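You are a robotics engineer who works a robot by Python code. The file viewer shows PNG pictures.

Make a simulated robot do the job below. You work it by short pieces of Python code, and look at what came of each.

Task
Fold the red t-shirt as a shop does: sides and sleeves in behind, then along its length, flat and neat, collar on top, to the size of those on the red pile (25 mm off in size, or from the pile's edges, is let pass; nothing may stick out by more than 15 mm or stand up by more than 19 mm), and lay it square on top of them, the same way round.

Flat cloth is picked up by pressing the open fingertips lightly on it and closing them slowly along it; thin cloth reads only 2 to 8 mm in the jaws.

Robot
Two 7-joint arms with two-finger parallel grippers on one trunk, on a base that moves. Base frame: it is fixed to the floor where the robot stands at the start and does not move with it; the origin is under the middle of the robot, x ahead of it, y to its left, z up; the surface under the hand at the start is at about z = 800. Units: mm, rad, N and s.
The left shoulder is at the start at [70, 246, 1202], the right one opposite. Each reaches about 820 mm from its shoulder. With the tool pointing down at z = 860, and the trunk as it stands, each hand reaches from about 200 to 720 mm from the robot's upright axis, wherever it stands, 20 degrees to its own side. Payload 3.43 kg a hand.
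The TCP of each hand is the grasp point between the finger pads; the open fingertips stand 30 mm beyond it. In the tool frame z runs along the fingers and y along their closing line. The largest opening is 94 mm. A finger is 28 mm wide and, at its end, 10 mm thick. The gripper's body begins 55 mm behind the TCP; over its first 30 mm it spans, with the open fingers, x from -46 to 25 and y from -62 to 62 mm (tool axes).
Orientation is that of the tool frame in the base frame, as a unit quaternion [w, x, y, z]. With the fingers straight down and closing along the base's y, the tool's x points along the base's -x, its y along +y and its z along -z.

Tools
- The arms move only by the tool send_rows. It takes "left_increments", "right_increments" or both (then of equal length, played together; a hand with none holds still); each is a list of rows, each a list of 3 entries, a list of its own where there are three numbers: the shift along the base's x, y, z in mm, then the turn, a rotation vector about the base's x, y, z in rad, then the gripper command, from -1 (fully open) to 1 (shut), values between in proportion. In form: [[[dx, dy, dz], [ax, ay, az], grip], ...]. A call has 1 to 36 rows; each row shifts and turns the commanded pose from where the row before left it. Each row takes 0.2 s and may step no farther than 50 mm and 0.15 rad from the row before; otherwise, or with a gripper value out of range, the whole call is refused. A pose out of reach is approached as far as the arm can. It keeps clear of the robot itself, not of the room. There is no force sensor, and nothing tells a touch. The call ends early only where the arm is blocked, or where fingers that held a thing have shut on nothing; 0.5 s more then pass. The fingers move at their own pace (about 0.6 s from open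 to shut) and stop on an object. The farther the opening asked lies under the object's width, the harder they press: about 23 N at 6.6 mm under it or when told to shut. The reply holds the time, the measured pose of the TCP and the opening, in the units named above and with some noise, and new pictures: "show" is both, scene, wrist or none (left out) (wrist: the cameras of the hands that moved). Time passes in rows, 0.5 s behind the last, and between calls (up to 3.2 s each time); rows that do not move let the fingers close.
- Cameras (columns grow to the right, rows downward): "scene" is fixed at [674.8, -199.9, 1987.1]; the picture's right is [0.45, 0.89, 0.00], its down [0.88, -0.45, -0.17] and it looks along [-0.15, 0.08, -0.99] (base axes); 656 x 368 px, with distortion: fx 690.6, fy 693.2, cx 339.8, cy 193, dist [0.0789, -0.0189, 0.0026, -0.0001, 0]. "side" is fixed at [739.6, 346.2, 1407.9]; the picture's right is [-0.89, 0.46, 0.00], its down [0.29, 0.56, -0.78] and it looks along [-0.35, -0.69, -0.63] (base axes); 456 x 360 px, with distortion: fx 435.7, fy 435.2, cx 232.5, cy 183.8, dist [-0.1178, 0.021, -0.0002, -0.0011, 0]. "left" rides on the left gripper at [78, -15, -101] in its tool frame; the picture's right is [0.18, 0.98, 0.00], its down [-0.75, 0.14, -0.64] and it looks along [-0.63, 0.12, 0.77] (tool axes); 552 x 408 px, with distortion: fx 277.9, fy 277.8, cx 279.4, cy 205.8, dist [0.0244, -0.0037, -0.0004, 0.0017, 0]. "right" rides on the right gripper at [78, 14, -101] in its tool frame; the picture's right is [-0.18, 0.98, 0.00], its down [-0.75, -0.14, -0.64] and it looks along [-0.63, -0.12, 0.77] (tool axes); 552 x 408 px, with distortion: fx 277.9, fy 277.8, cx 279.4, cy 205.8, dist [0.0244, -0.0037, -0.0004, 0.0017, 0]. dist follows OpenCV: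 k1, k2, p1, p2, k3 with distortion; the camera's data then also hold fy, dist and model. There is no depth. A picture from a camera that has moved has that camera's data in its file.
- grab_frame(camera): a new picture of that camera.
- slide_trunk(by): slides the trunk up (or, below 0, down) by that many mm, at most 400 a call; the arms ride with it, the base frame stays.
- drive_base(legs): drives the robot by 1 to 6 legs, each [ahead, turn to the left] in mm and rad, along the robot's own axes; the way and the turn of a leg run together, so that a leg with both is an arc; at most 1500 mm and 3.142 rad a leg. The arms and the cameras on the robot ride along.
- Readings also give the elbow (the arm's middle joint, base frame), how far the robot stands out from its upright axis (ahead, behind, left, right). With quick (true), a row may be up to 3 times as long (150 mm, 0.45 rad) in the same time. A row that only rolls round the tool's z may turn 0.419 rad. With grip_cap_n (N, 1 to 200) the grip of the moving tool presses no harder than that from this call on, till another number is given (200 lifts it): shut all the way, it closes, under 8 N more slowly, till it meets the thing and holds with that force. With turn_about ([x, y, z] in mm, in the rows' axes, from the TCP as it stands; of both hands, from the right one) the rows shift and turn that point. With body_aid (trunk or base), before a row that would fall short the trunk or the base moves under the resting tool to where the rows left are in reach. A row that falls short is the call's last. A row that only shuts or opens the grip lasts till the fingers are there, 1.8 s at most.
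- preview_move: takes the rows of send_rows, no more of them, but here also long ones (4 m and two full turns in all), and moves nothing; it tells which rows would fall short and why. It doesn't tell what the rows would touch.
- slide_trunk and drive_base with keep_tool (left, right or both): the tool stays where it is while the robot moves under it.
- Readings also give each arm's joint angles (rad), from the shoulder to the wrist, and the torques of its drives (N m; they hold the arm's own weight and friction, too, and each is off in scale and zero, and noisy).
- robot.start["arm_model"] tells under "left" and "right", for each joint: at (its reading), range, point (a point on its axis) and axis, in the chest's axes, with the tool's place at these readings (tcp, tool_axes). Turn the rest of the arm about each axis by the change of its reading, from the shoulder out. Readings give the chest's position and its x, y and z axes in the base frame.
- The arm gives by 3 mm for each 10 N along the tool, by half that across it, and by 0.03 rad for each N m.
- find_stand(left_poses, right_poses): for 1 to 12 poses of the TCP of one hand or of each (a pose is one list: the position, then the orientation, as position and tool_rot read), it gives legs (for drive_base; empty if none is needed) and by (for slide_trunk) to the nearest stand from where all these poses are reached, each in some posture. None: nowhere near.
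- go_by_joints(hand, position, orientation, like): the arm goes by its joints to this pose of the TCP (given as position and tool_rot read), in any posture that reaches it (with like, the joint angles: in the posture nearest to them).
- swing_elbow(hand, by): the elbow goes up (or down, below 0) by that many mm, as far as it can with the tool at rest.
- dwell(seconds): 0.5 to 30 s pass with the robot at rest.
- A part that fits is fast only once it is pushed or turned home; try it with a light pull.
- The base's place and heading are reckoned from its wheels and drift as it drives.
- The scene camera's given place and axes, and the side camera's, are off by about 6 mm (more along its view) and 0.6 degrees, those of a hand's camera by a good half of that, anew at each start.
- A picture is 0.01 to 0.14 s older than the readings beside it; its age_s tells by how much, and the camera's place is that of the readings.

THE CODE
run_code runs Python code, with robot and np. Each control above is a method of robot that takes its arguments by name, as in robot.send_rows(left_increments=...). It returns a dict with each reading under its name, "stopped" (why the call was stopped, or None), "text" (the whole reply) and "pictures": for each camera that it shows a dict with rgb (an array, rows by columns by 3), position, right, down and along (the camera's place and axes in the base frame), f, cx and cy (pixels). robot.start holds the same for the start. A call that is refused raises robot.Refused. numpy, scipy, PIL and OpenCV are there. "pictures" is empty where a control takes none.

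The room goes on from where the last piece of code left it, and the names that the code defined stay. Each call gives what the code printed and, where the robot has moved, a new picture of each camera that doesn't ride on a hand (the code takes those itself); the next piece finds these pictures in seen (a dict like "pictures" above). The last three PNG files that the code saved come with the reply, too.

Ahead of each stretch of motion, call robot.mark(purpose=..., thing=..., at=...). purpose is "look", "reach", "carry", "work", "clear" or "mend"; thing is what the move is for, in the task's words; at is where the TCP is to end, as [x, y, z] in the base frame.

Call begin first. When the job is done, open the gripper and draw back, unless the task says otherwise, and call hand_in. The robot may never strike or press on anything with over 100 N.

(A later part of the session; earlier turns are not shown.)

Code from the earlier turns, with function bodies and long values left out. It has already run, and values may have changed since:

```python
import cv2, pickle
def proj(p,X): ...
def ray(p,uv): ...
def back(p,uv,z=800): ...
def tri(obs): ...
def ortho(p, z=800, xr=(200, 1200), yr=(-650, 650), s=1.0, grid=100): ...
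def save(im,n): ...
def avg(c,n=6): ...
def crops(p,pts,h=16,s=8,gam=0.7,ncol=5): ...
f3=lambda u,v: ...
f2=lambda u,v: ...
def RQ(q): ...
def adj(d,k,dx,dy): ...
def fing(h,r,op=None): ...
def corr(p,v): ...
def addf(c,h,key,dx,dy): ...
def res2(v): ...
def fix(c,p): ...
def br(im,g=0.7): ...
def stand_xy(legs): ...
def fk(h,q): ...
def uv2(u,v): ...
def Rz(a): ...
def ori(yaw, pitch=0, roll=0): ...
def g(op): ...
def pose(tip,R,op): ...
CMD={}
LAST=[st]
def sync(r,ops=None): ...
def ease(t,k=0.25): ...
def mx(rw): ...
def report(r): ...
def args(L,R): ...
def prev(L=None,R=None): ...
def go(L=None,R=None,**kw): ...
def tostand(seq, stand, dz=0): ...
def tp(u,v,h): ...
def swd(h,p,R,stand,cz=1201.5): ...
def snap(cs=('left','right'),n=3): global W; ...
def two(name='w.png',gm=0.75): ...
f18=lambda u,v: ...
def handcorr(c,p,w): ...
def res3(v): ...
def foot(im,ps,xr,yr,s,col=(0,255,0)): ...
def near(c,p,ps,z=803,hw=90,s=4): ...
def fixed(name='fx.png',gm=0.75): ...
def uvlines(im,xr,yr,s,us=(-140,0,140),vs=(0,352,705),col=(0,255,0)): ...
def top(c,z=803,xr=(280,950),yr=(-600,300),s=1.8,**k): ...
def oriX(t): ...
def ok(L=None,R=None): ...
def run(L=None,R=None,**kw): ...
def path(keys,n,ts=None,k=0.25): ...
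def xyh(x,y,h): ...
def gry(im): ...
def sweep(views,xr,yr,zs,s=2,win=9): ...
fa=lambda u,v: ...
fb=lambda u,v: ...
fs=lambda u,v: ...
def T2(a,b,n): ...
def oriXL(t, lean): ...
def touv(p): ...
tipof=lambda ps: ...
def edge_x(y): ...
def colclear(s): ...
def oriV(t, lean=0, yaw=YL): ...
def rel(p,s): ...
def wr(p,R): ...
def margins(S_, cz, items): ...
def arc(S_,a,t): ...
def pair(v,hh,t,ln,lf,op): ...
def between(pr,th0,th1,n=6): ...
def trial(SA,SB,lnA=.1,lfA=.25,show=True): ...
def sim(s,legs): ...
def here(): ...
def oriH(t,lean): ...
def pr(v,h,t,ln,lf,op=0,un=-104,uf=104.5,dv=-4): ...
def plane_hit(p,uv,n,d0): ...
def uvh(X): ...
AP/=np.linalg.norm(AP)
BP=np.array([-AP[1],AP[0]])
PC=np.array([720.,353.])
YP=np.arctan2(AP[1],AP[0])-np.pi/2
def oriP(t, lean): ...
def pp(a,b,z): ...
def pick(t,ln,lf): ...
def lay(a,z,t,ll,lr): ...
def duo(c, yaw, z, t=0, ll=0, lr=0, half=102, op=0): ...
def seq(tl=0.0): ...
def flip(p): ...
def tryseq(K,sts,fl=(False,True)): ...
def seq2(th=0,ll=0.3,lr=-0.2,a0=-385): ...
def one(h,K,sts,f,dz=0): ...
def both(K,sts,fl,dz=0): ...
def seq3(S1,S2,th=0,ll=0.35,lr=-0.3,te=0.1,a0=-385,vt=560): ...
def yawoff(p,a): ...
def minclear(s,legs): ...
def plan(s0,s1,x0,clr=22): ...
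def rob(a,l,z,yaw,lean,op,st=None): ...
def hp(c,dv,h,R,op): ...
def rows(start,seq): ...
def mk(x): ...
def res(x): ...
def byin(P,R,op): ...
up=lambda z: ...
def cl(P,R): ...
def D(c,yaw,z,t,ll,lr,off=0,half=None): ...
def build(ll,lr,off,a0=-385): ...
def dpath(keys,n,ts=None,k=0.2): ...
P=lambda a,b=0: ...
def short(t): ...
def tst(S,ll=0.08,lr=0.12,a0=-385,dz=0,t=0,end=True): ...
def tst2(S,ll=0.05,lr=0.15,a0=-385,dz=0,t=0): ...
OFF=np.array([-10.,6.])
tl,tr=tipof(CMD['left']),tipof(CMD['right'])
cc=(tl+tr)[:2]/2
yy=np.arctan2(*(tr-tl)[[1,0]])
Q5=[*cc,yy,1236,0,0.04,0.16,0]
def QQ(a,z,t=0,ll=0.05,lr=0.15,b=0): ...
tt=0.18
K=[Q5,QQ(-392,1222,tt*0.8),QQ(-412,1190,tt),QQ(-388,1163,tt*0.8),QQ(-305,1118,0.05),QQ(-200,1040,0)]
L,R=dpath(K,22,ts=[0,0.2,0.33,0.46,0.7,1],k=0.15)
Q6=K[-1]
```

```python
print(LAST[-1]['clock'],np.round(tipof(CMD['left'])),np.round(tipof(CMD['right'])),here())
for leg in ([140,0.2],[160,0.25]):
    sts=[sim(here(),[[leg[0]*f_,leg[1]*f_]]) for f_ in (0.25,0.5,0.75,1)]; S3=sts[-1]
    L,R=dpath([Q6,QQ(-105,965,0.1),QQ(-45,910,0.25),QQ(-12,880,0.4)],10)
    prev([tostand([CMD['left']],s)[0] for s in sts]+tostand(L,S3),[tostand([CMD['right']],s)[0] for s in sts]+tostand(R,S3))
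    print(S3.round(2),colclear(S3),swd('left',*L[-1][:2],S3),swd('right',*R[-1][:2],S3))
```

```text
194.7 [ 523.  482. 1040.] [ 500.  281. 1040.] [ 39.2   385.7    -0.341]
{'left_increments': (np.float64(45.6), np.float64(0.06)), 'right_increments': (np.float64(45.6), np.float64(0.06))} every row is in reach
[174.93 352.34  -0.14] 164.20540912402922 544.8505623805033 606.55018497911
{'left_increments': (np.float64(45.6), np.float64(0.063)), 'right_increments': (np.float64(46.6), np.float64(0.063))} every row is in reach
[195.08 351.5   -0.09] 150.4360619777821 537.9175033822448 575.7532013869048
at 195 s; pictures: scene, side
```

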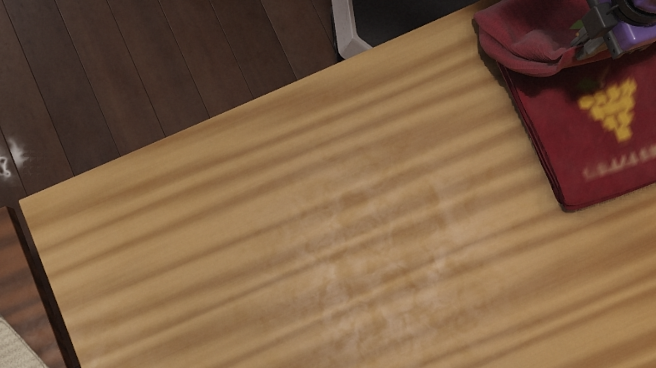

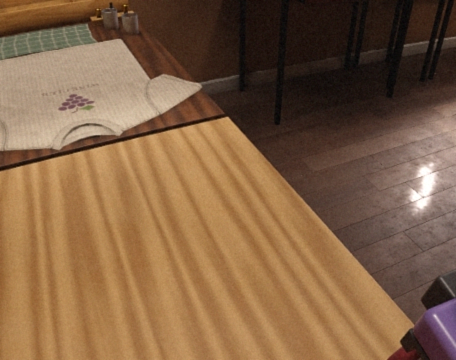

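```python
robot.mark(purpose='carry',thing='red t-shirt',at=[float(x) for x in np.round(D(P(-12),YP,880,0.35,0.05,0.15)[0][0])])
r=robot.drive_base(legs=[[150,0.23]],keep_tool='both')
LAST.append(r); report(r); print(r['text'][:400] if r['stopped'] else ''); sync(r)
snap(('left','right','scene'),4); two('w.png',0.55)
save(np.hstack([br(ortho(W[c],849,(480,760),(200,530),2.4,20),0.6) for c in('scene','left')]),'o.png')
```

```text
t 198.8 stopped None base [184.7, 350.3, -0.107] chest [187.4, 351.5, 1199.9]
left [524.5, 484.3, 1069.7] err [ 1.7  1.  -0.3] roterr [-0.004  0.003  0.003] open 7.6 q [1.649, 1.127, 1.723, 2.463, -0.702, -1.998, 0.436] tau [8.22, -0.02, 6.65, -1.77, -0.06, 0.05, 0.07] elb [458.0, 820.0, 1216.0]
right [502.2, 286.5, 1069.8] err [1.8 0.7 0.1] roterr [0.003 0.    0.005] open 6.9 q [2.84, -0.017, 0.827, 2.14, -0.096, -1.089, 2.943] tau [8.13, 6.39, 1.57, -5.83, -0.02, -0.32, 0.02] elb [338.0, 115.0, 1470.0]
at 199 s; pictures: scene, side, w.png, o.png
```

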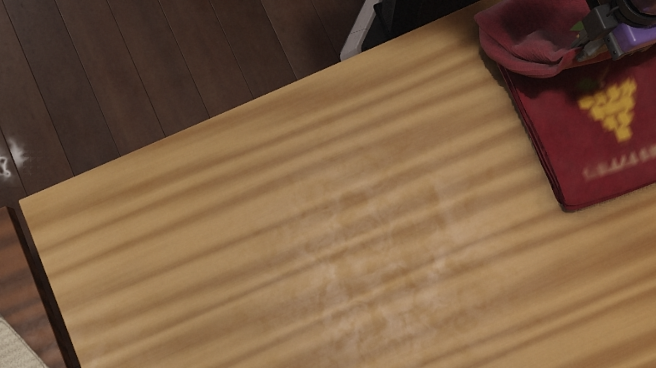

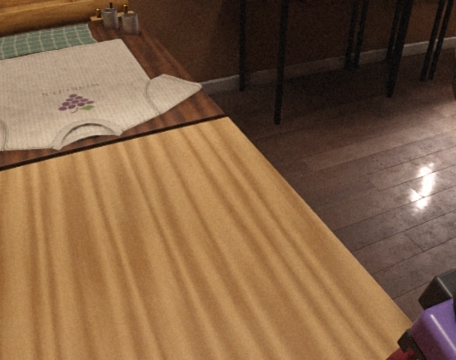

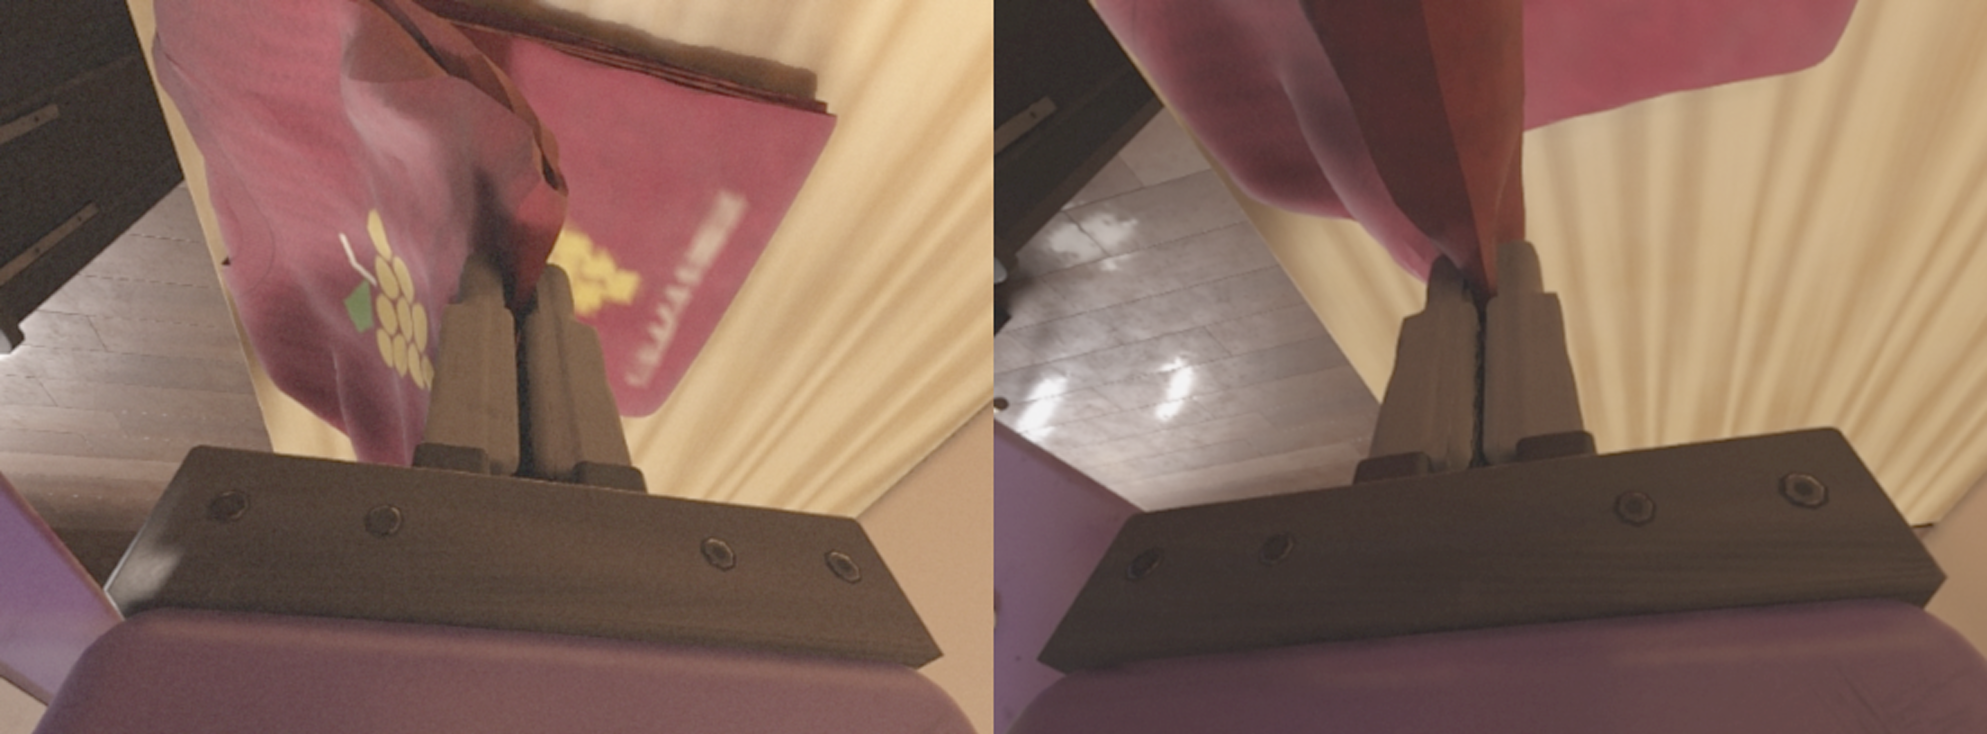

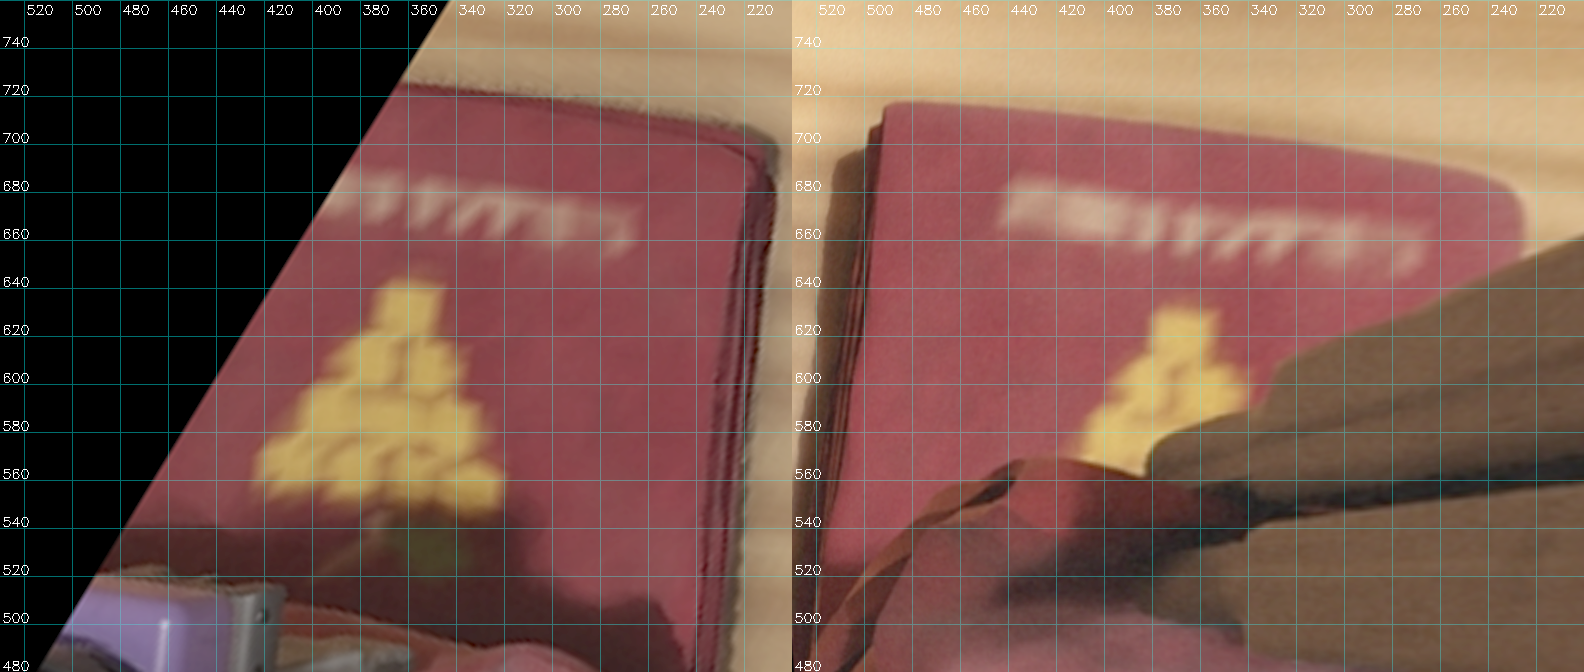

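```python
OFF=np.array([-11.,5.])
tl,tr=tipof(CMD['left']),tipof(CMD['right']); cc=(tl+tr)[:2]/2; yy=np.arctan2(*(tr-tl)[[1,0]])
Q6=[*cc,yy,1040,0,0.05,0.15,0]; Q7=QQ(-38,902,0.28,0.06,0.14)
L,R=dpath([Q6,QQ(-115,978,0.12),Q7],11,k=0.25)
robot.mark(purpose='carry',thing='red t-shirt',at=[float(x) for x in np.round(L[-1][0])])
r=run(L,R)
snap(('left','right','scene'),4); two('w.png',0.55)
save(cv2.resize(br(W['scene']['rgb'][0:240,416:656],0.55),None,fx=5,fy=5,interpolation=cv2.INTER_CUBIC),'scene.png')
save(np.hstack([br(ortho(W[c],868,(280,780),(180,600),1.5,50),0.6) for c in('scene','left','right')]),'o.png')
```

```text
t 201.7 stopped None base [184.7, 350.3, -0.107] chest [187.1, 351.6, 1199.8]
left [690.3, 463.3, 931.0] err [-0.8 -0.1  0.2] roterr [-0.001 -0.003 -0.001] open 7.6 q [1.349, 0.707, 1.625, 1.576, -0.843, -1.974, -0.056] tau [14.52, 1.35, 8.94, 1.12, 0.13, 0.11, 0.03] elb [533.0, 728.0, 1149.0]
right [668.1, 265.0, 930.4] err [-0.4 -0.3 -0.1] roterr [-0.003 -0.003 -0.003] open 6.9 q [2.066, -0.185, 0.504, 1.299, -0.007, -1.365, 2.637] tau [15.93, 2.86, 2.34, -5.72, 0.15, -0.26, 0.01] elb [496.0, 138.0, 1311.0]
at 203 s; pictures: scene, side, w.png, scene.png, o.png
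```

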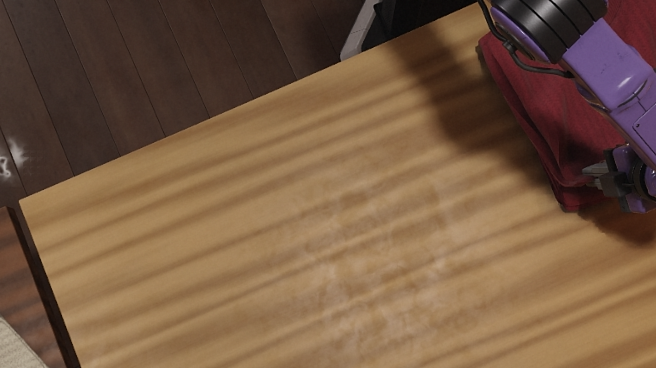

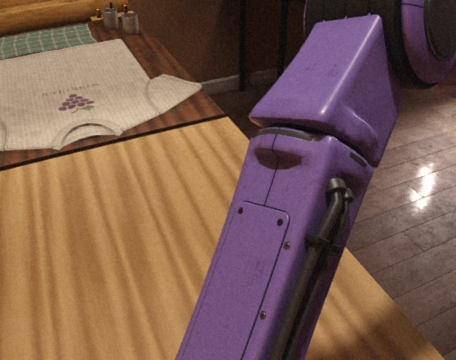

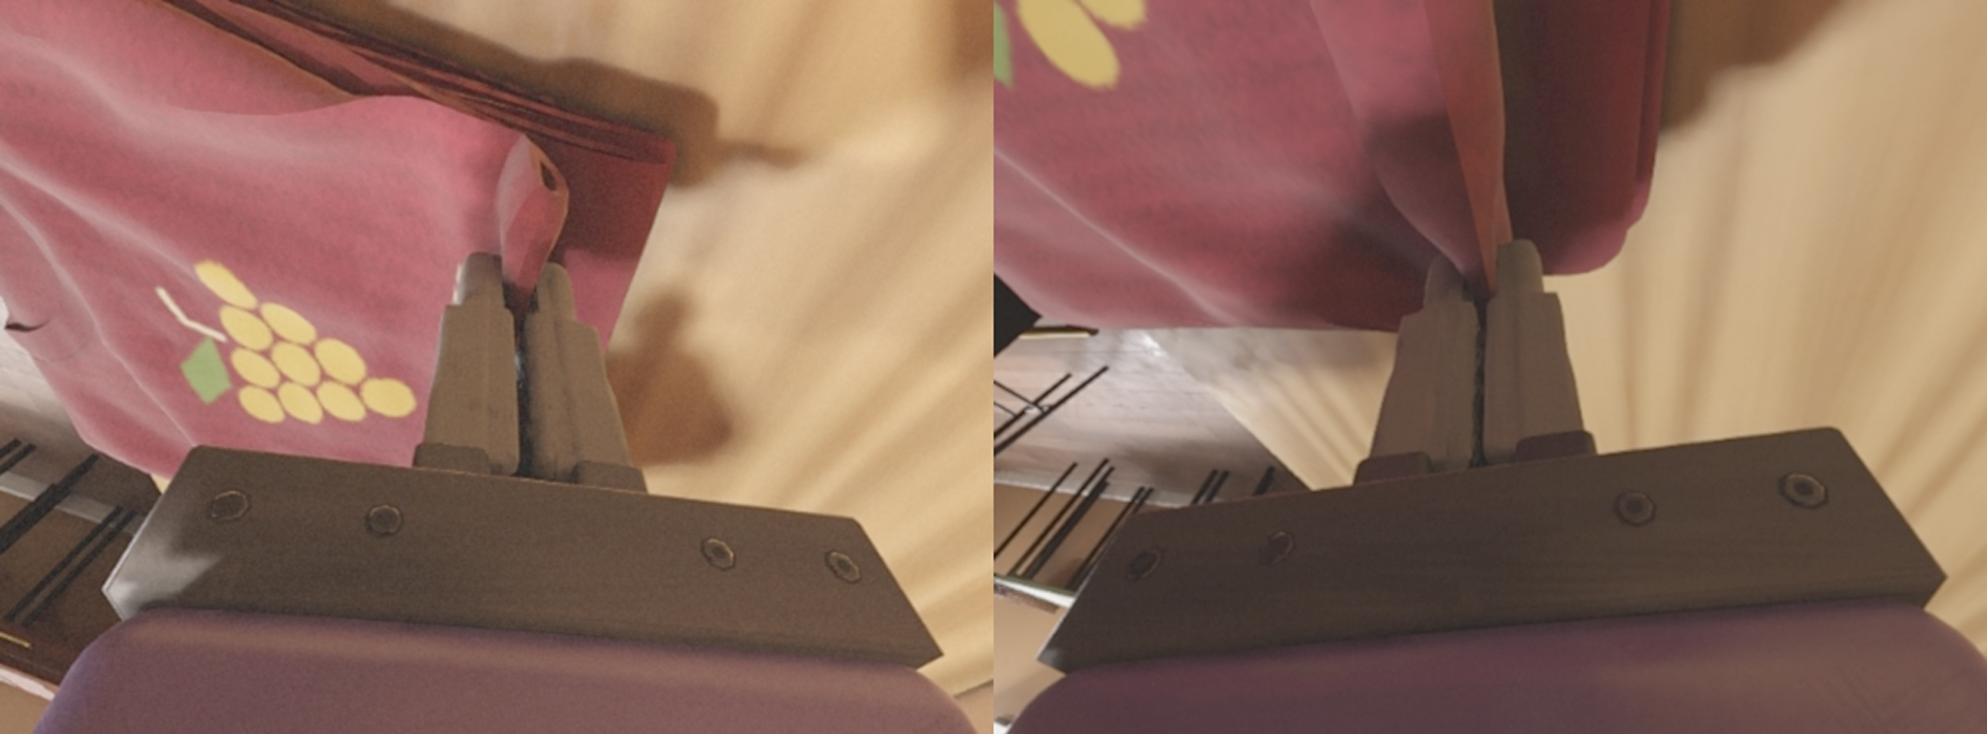

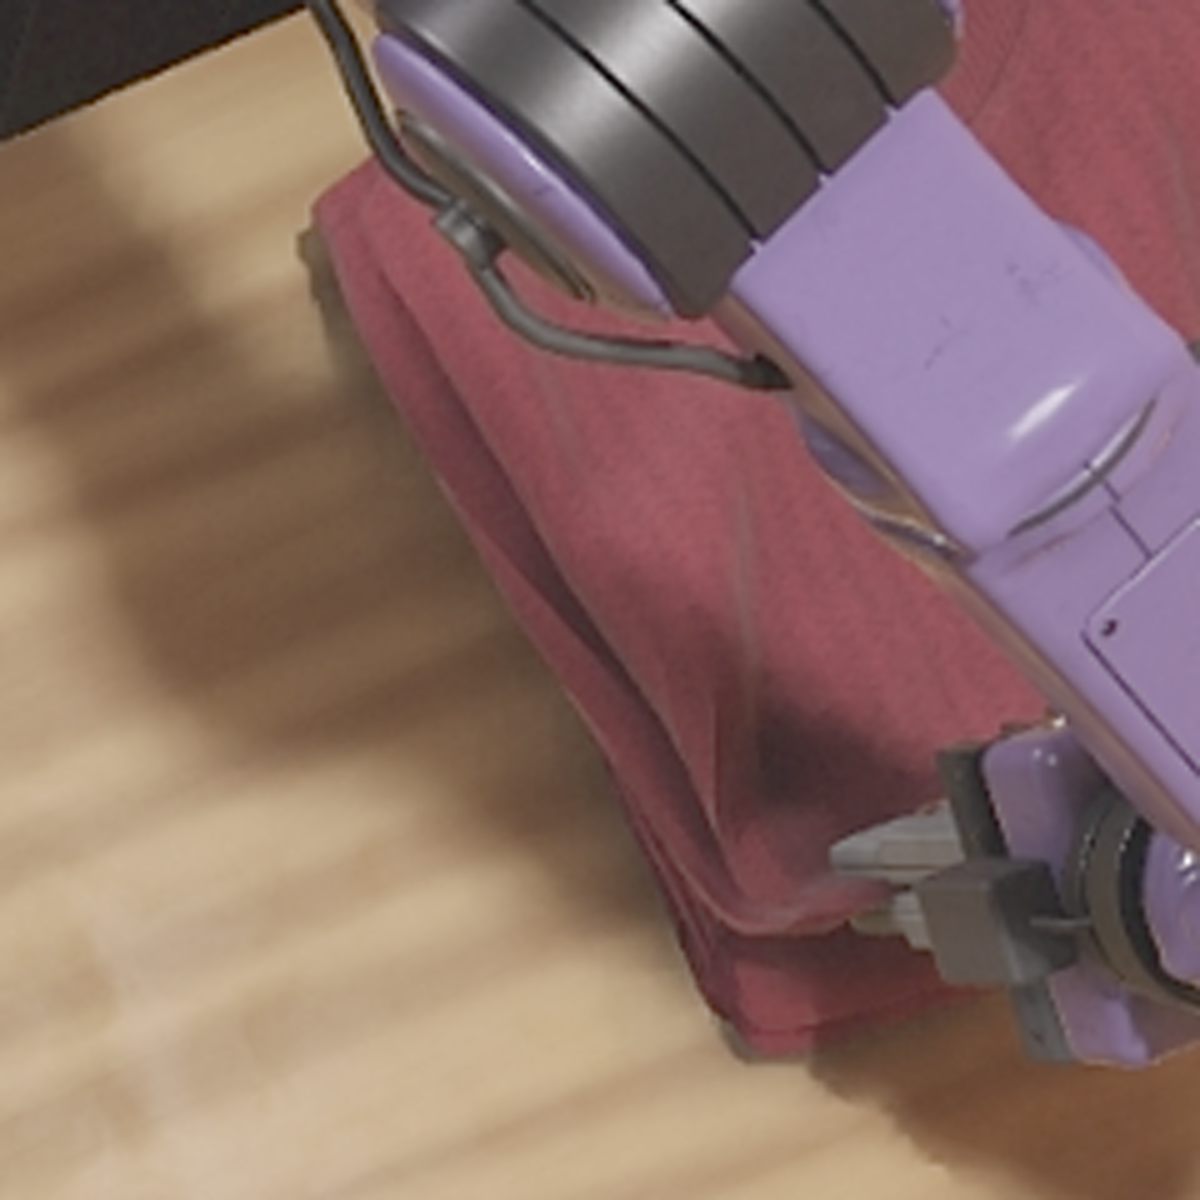

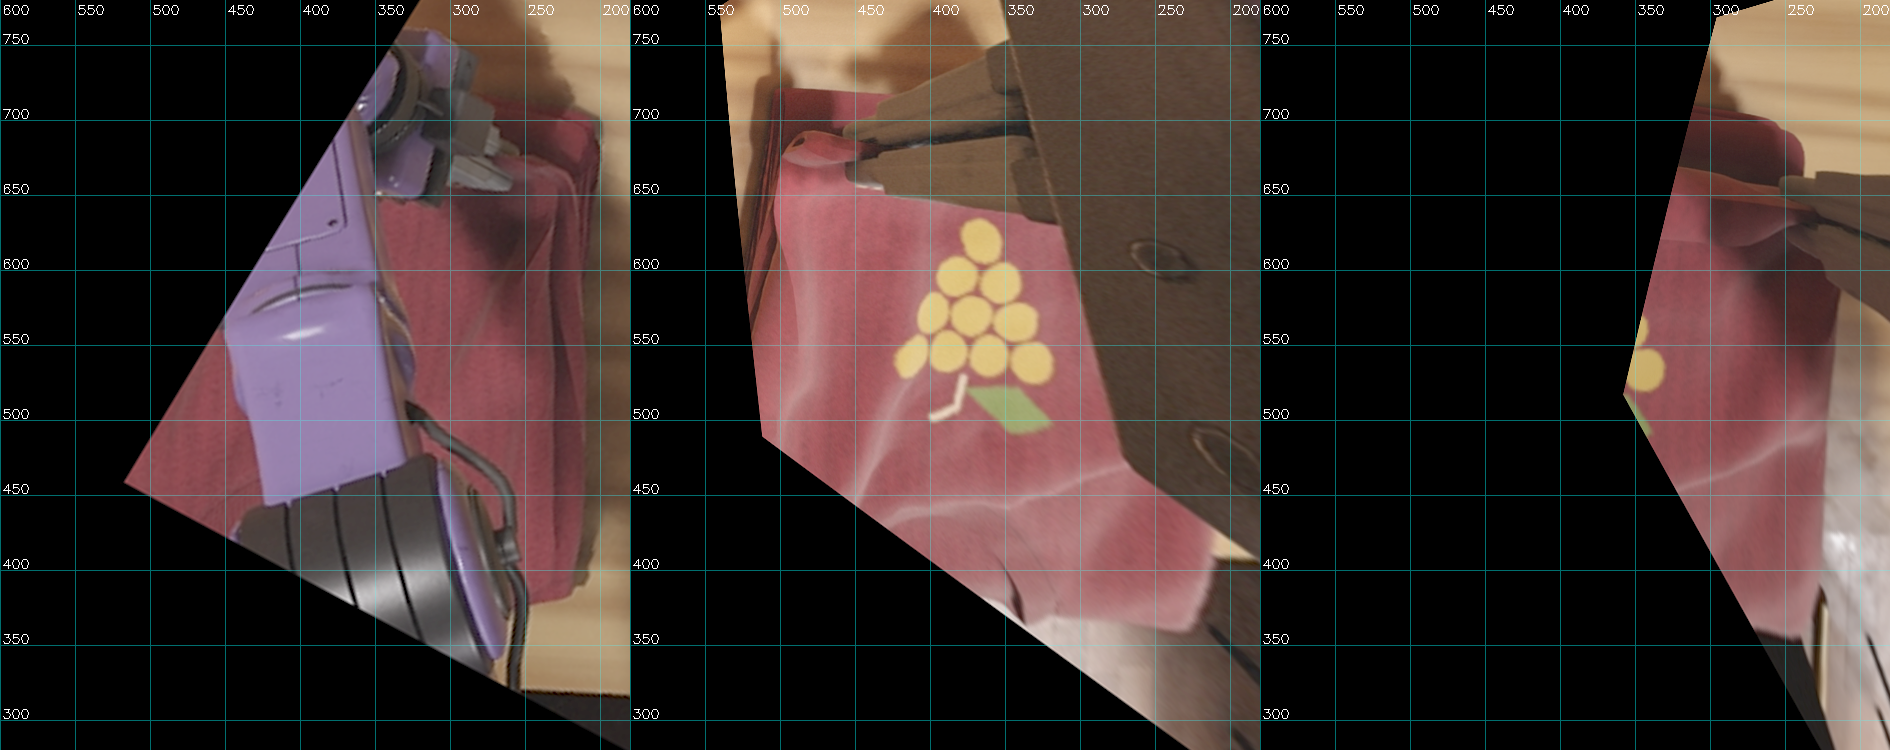

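```python
print(LAST[-1]['clock'],np.round(tipof(CMD['left'])),np.round(tipof(CMD['right'])))
snap(('left','right','scene'),8)
save(cv2.resize(br(W['left']['rgb'][0:280,0:400],0.5),None,fx=4,fy=4,interpolation=cv2.INTER_CUBIC),'z.png')
def pile_outline(off=(0,0),z=850):
    q=np.array([(359,323),(385,252),(550,236),(690,218),(703,232),(720,353),(729,488),(700,491),(560,511),(420,531),(376,468)],float)+off
    return np.c_[q,np.full(len(q),z)]
def ovl(c,z,xr=(300,780),yr=(180,580),s=2.0,gm=0.6):
    im=br(ortho(W[c],z,xr,yr,s,50),gm).copy(); q=pile_outline((0,0) if c in('scene','side') else OFF)
    cv2.polylines(im,[np.c_[(yr[1]-q[:,1])*s,(xr[1]-q[:,0])*s].astype(np.int32)],True,(0,255,0),1); return im
save(np.hstack([ovl('scene',858),ovl('left',858)]),'o.png')
save(np.hstack([ovl('scene',876),ovl('left',876)]),'o2.png')
print(W['left']['position'],W['right']['position'])
```

```text
201.7 [683. 463. 902.] [660. 262. 902.]
[ 711.66064615  547.02979821 1027.65314471] [ 716.05574279  347.34545374 1011.24052359]
at 208 s; pictures: z.png, o.png, o2.png
```

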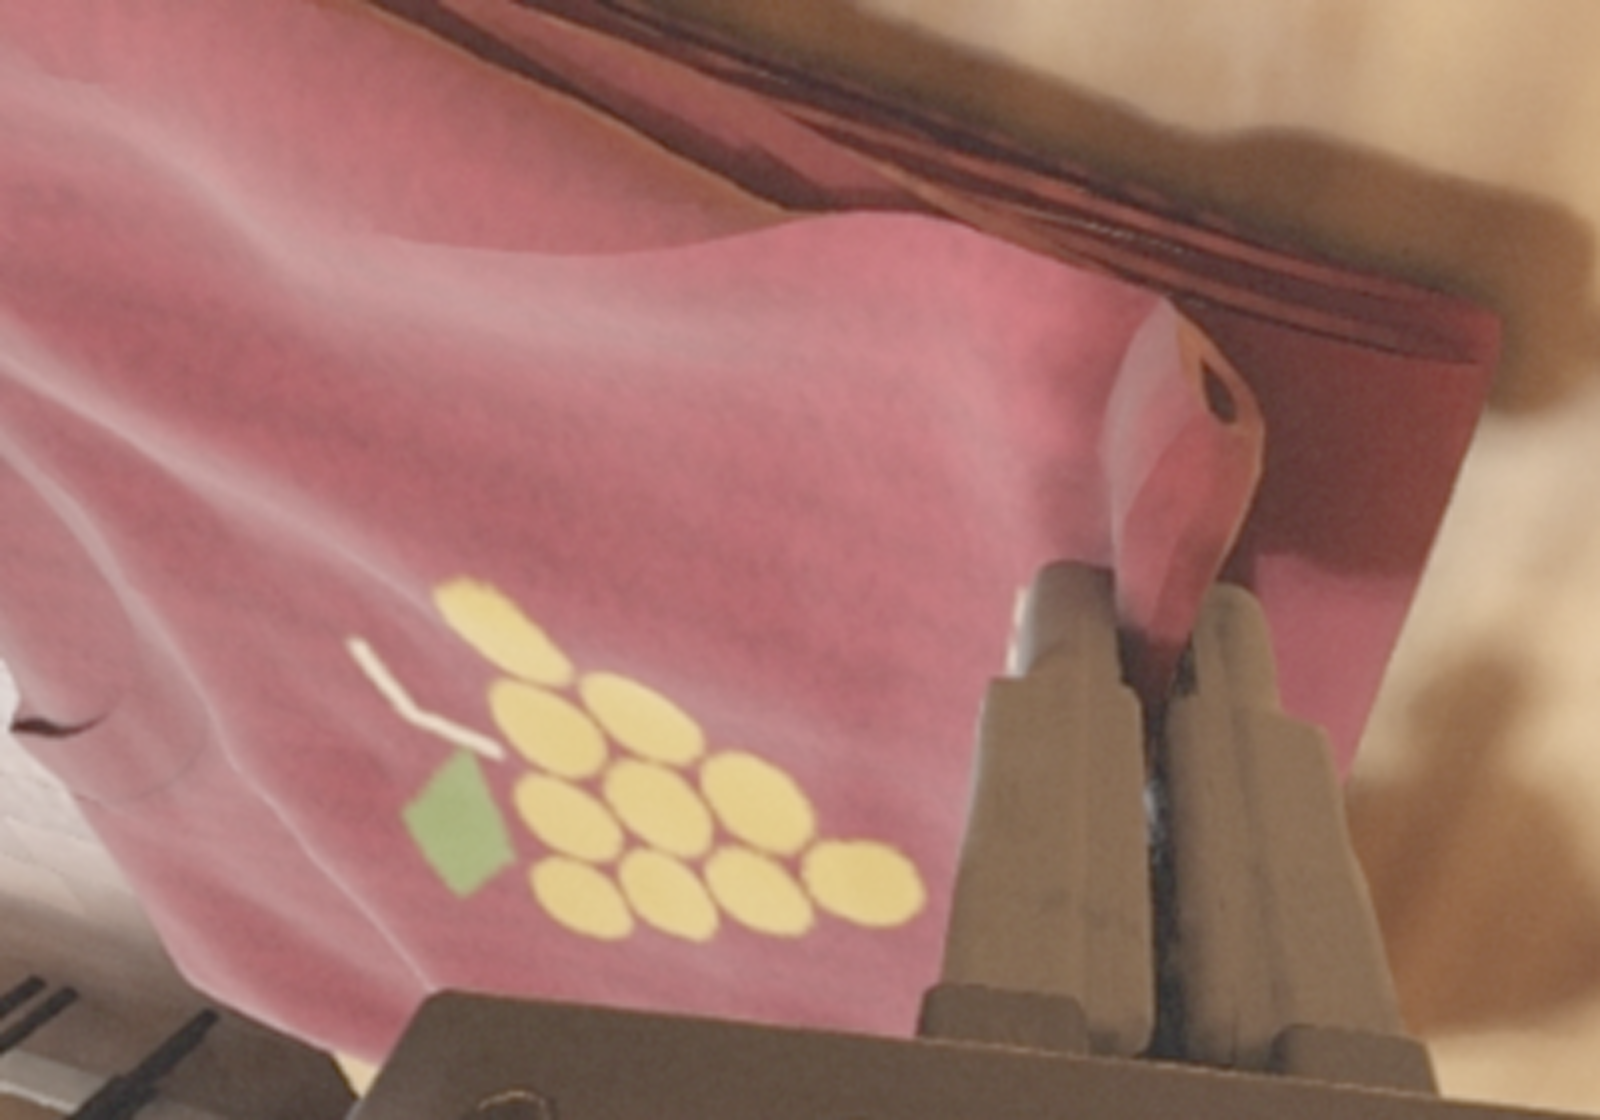

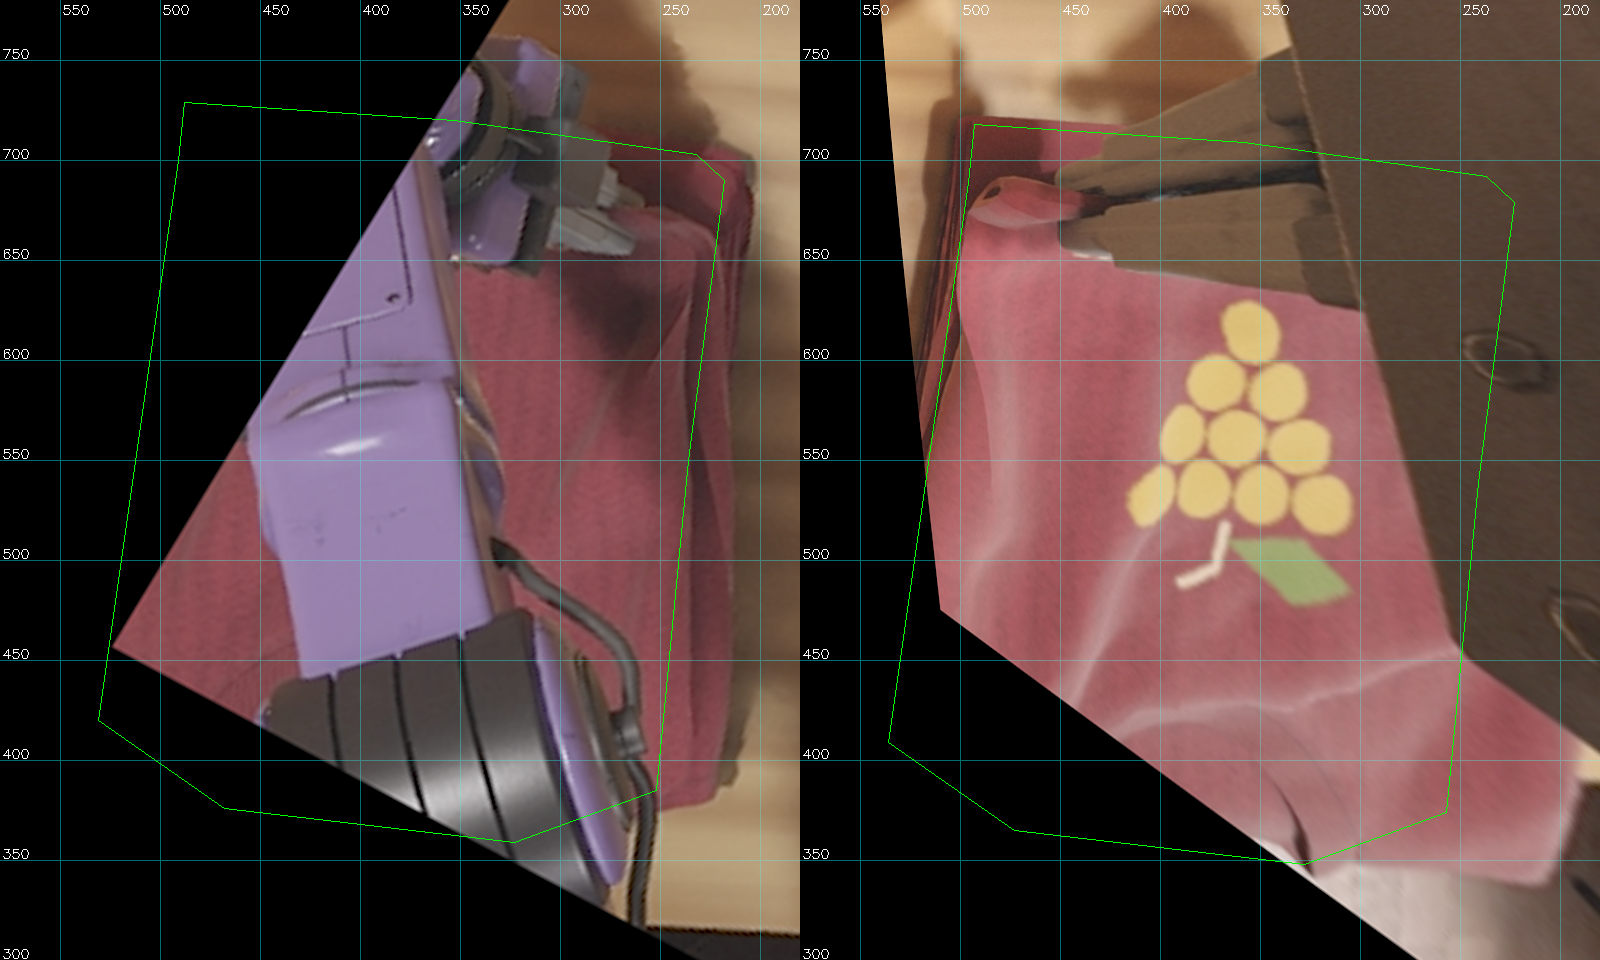

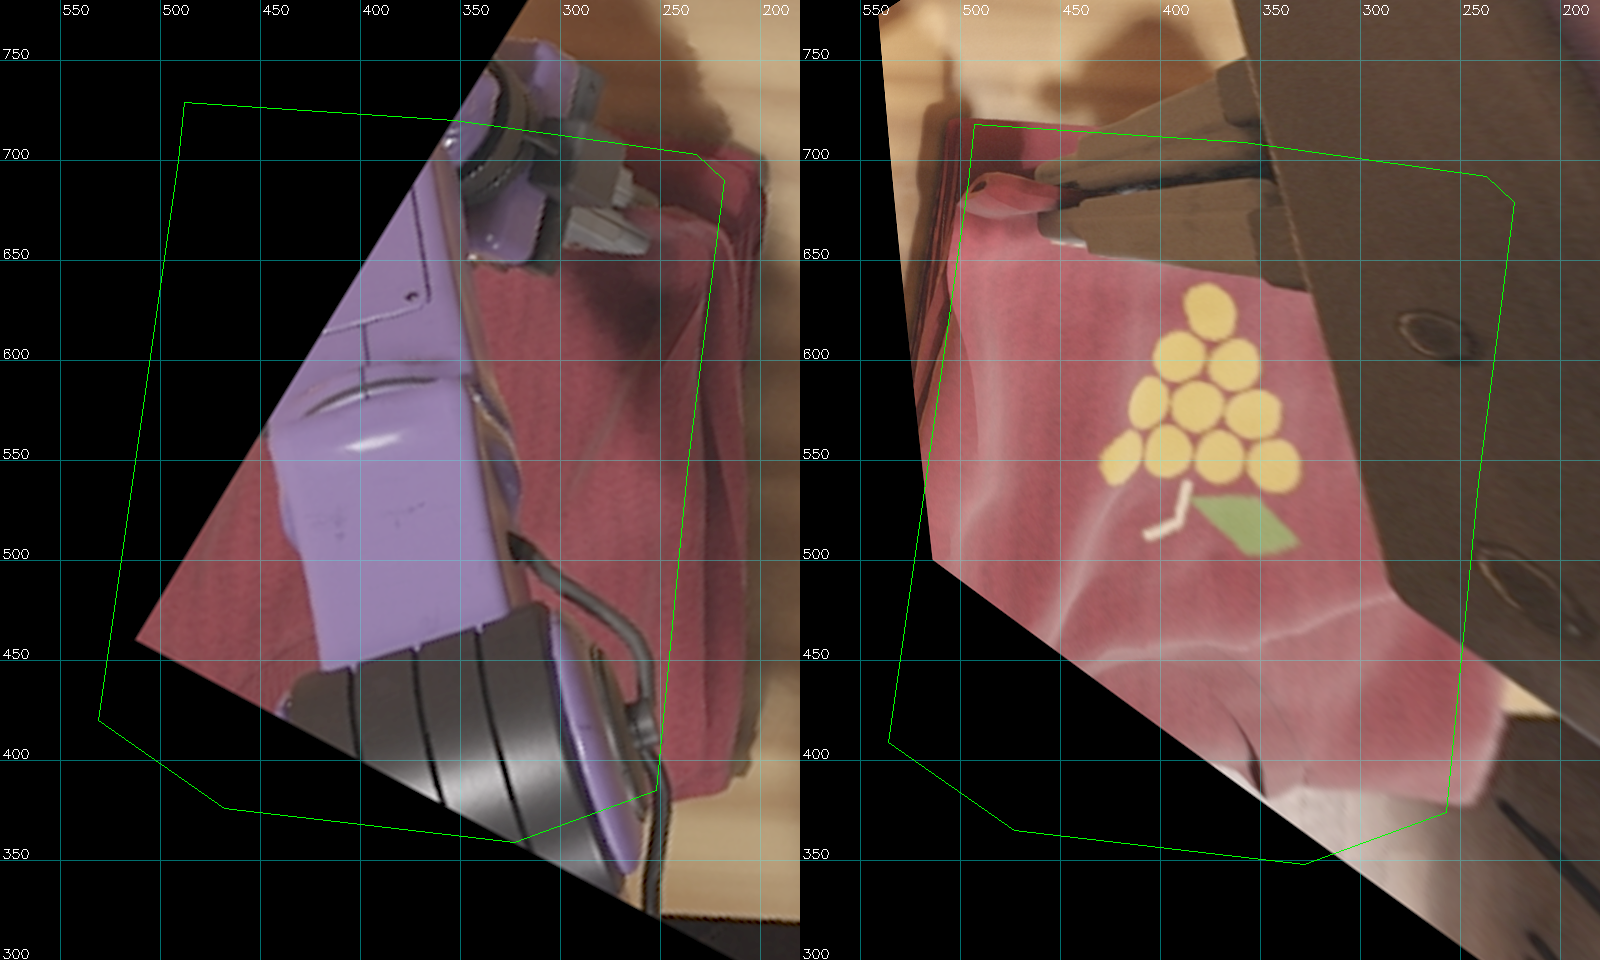

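```python
Q8=QQ(-28,884,0.55,-0.14,0.05)
L,R=dpath([Q7,Q8],5,k=0.3)
print(swd('left',*L[-1][:2],here()),swd('right',*R[-1][:2],here()))
robot.mark(purpose='carry',thing='red t-shirt',at=[float(x) for x in np.round(L[-1][0])])
r=run(L,R)
snap(('left','right','scene'),5); two('w.png',0.55)
save(np.hstack([ovl('scene',862),ovl('left',862)]),'o.png')
```

```text
562.3269435920141 591.7547855748937
t 209.3 stopped None base [184.7, 350.3, -0.107] chest [187.0, 351.5, 1199.8]
left [707.1, 454.9, 910.3] err [-0.4 -0.6  1. ] roterr [ 0.002 -0.005  0.   ] open 7.3 q [1.419, 0.391, 1.424, 1.121, -0.51, -2.311, -0.019] tau [17.41, 0.25, 7.06, -0.32, 0.17, -0.28, 0.05] elb [565.0, 642.0, 1153.0]
right [684.8, 260.4, 909.5] err [-0.7 -0.2 -0. ] roterr [ 0.001 -0.002  0.002] open 6.9 q [1.773, -0.164, 0.522, 0.878, 0.248, -1.799, 2.646] tau [17.59, 0.85, 2.91, -5.9, 0.35, -0.31, 0.02] elb [518.0, 130.0, 1231.0]
at 210 s; pictures: scene, side, w.png, o.png
```

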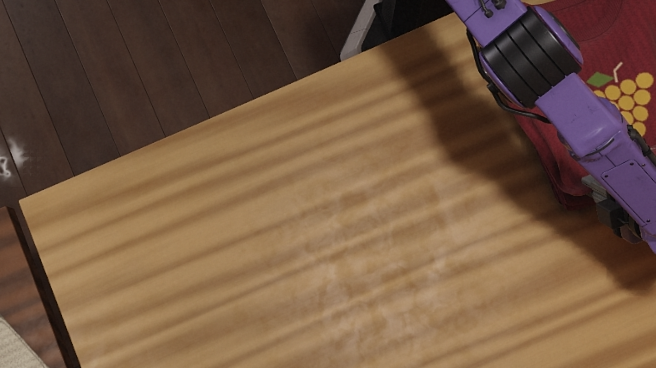

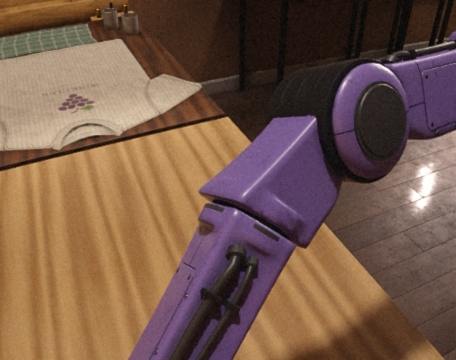

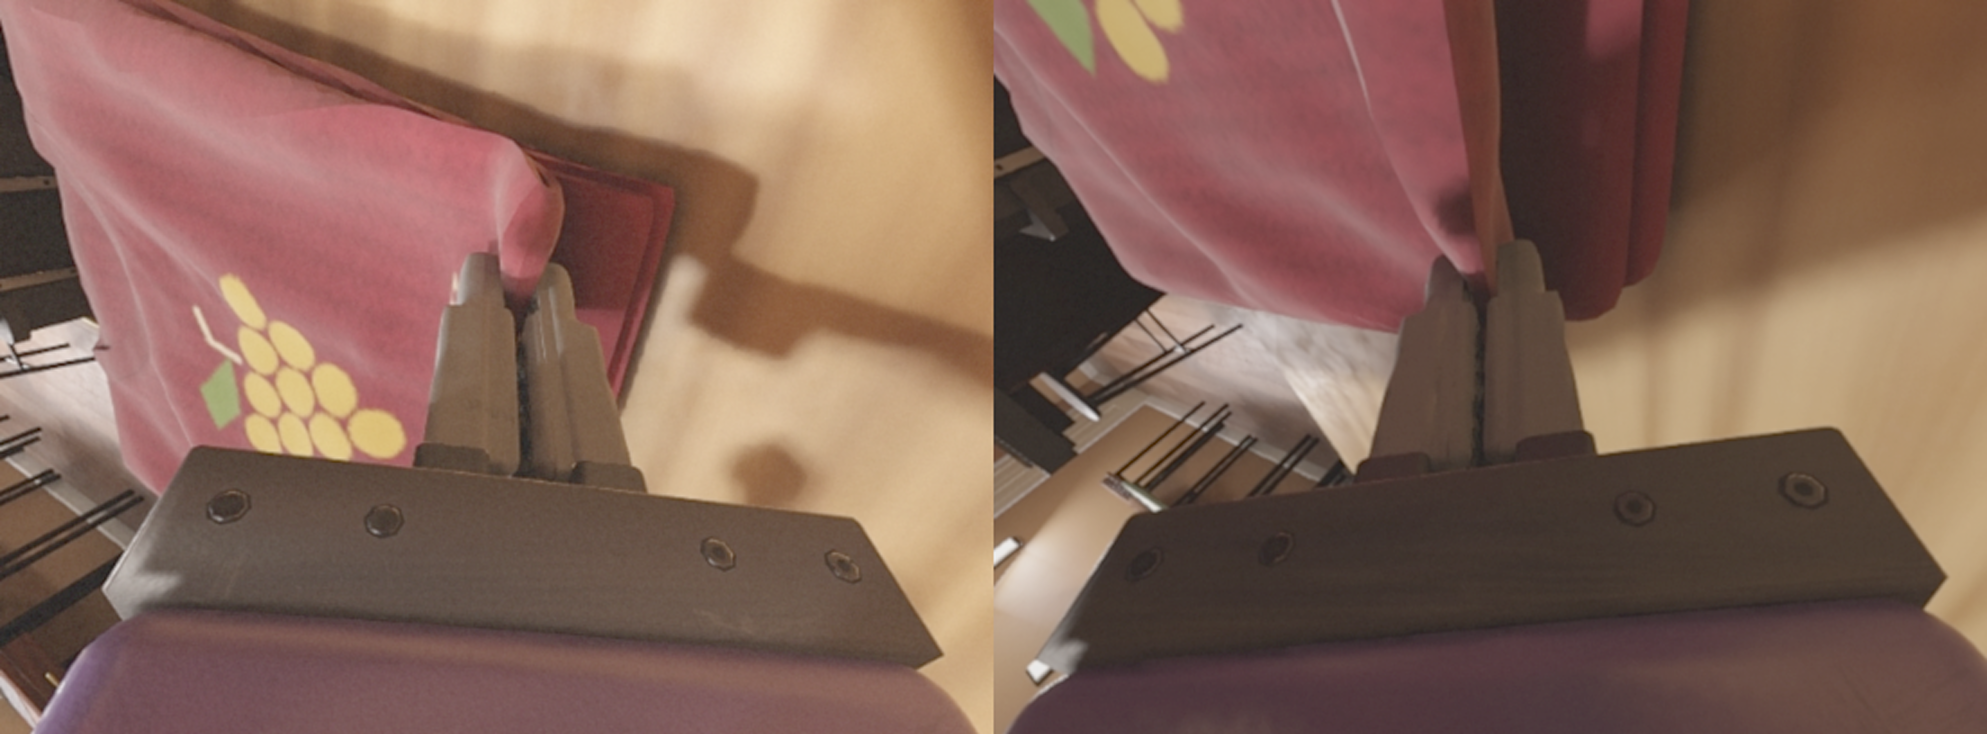

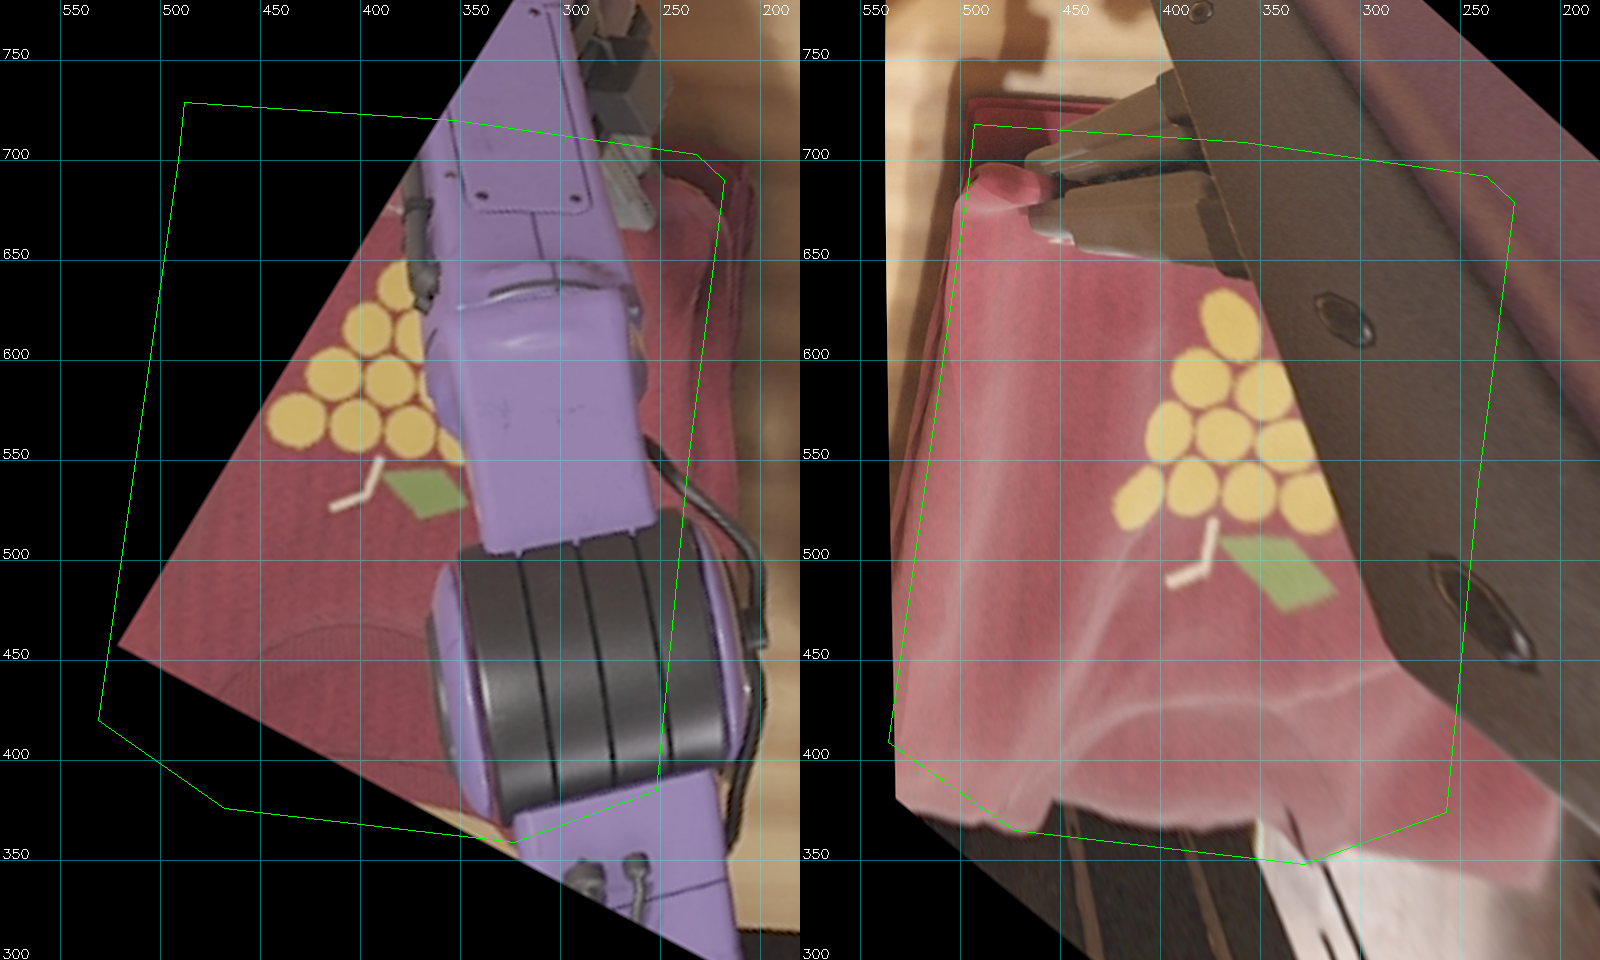

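```python
def opened(p,op,d=0,dz=0): return (p[0]-d*p[1].apply([0,0,1])+[0,0,dz],p[1],op)
cl_,cr_=CMD['left'],CMD['right']
L=[opened(cl_,18,0,1),opened(cl_,28,2,2),opened(cl_,32,16,0),opened(cl_,34,36,0)]
R=[opened(cr_,18,0,1),opened(cr_,28,2,2),opened(cr_,32,16,0),opened(cr_,34,36,0)]
sv=dict(CMD)
eL=pose([575,500,1090],oriP(0,0.0),50); eR=pose([590,60,985],ori(-0.5,0.1),50)
mL=pose(tipof(L[-1])+[-10,8,70],oriP(0.35,-0.08),42); mR=pose(tipof(R[-1])+[-12,-35,50],Rz(0.25)*oriP(0.35,0.0),42)
L+=path([L[-1],mL,eL],13,ts=[0,0.35,1],k=0.15); R+=path([R[-1],mR,eR],13,ts=[0,0.3,1],k=0.15)
robot.mark(purpose='clear',thing='red t-shirt',at=[float(x) for x in np.round(L[-1][0])])
r=run(L,R)
snap(('left','right','scene'),6); two('w.png',0.55)
save(cv2.resize(br(W['scene']['rgb'][0:240,416:656],0.55),None,fx=5,fy=5,interpolation=cv2.INTER_CUBIC),'scene.png')
save(np.hstack([ovl('scene',868),ovl('left',868)]),'o.png')
```

```text
{'left_increments': (np.float64(29.7), np.float64(0.055)), 'right_increments': (np.float64(31.1), np.float64(0.151))} every row is in reach
Traceback (most recent call last):
  File "code113", line 10, in <module>
    r=run(L,R)
  File "code22", line 8, in run
    assert ok(L,R),'not sent'
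           ~~^^^^^
AssertionError: not sent
at 211 s; pictures: scene, side
```

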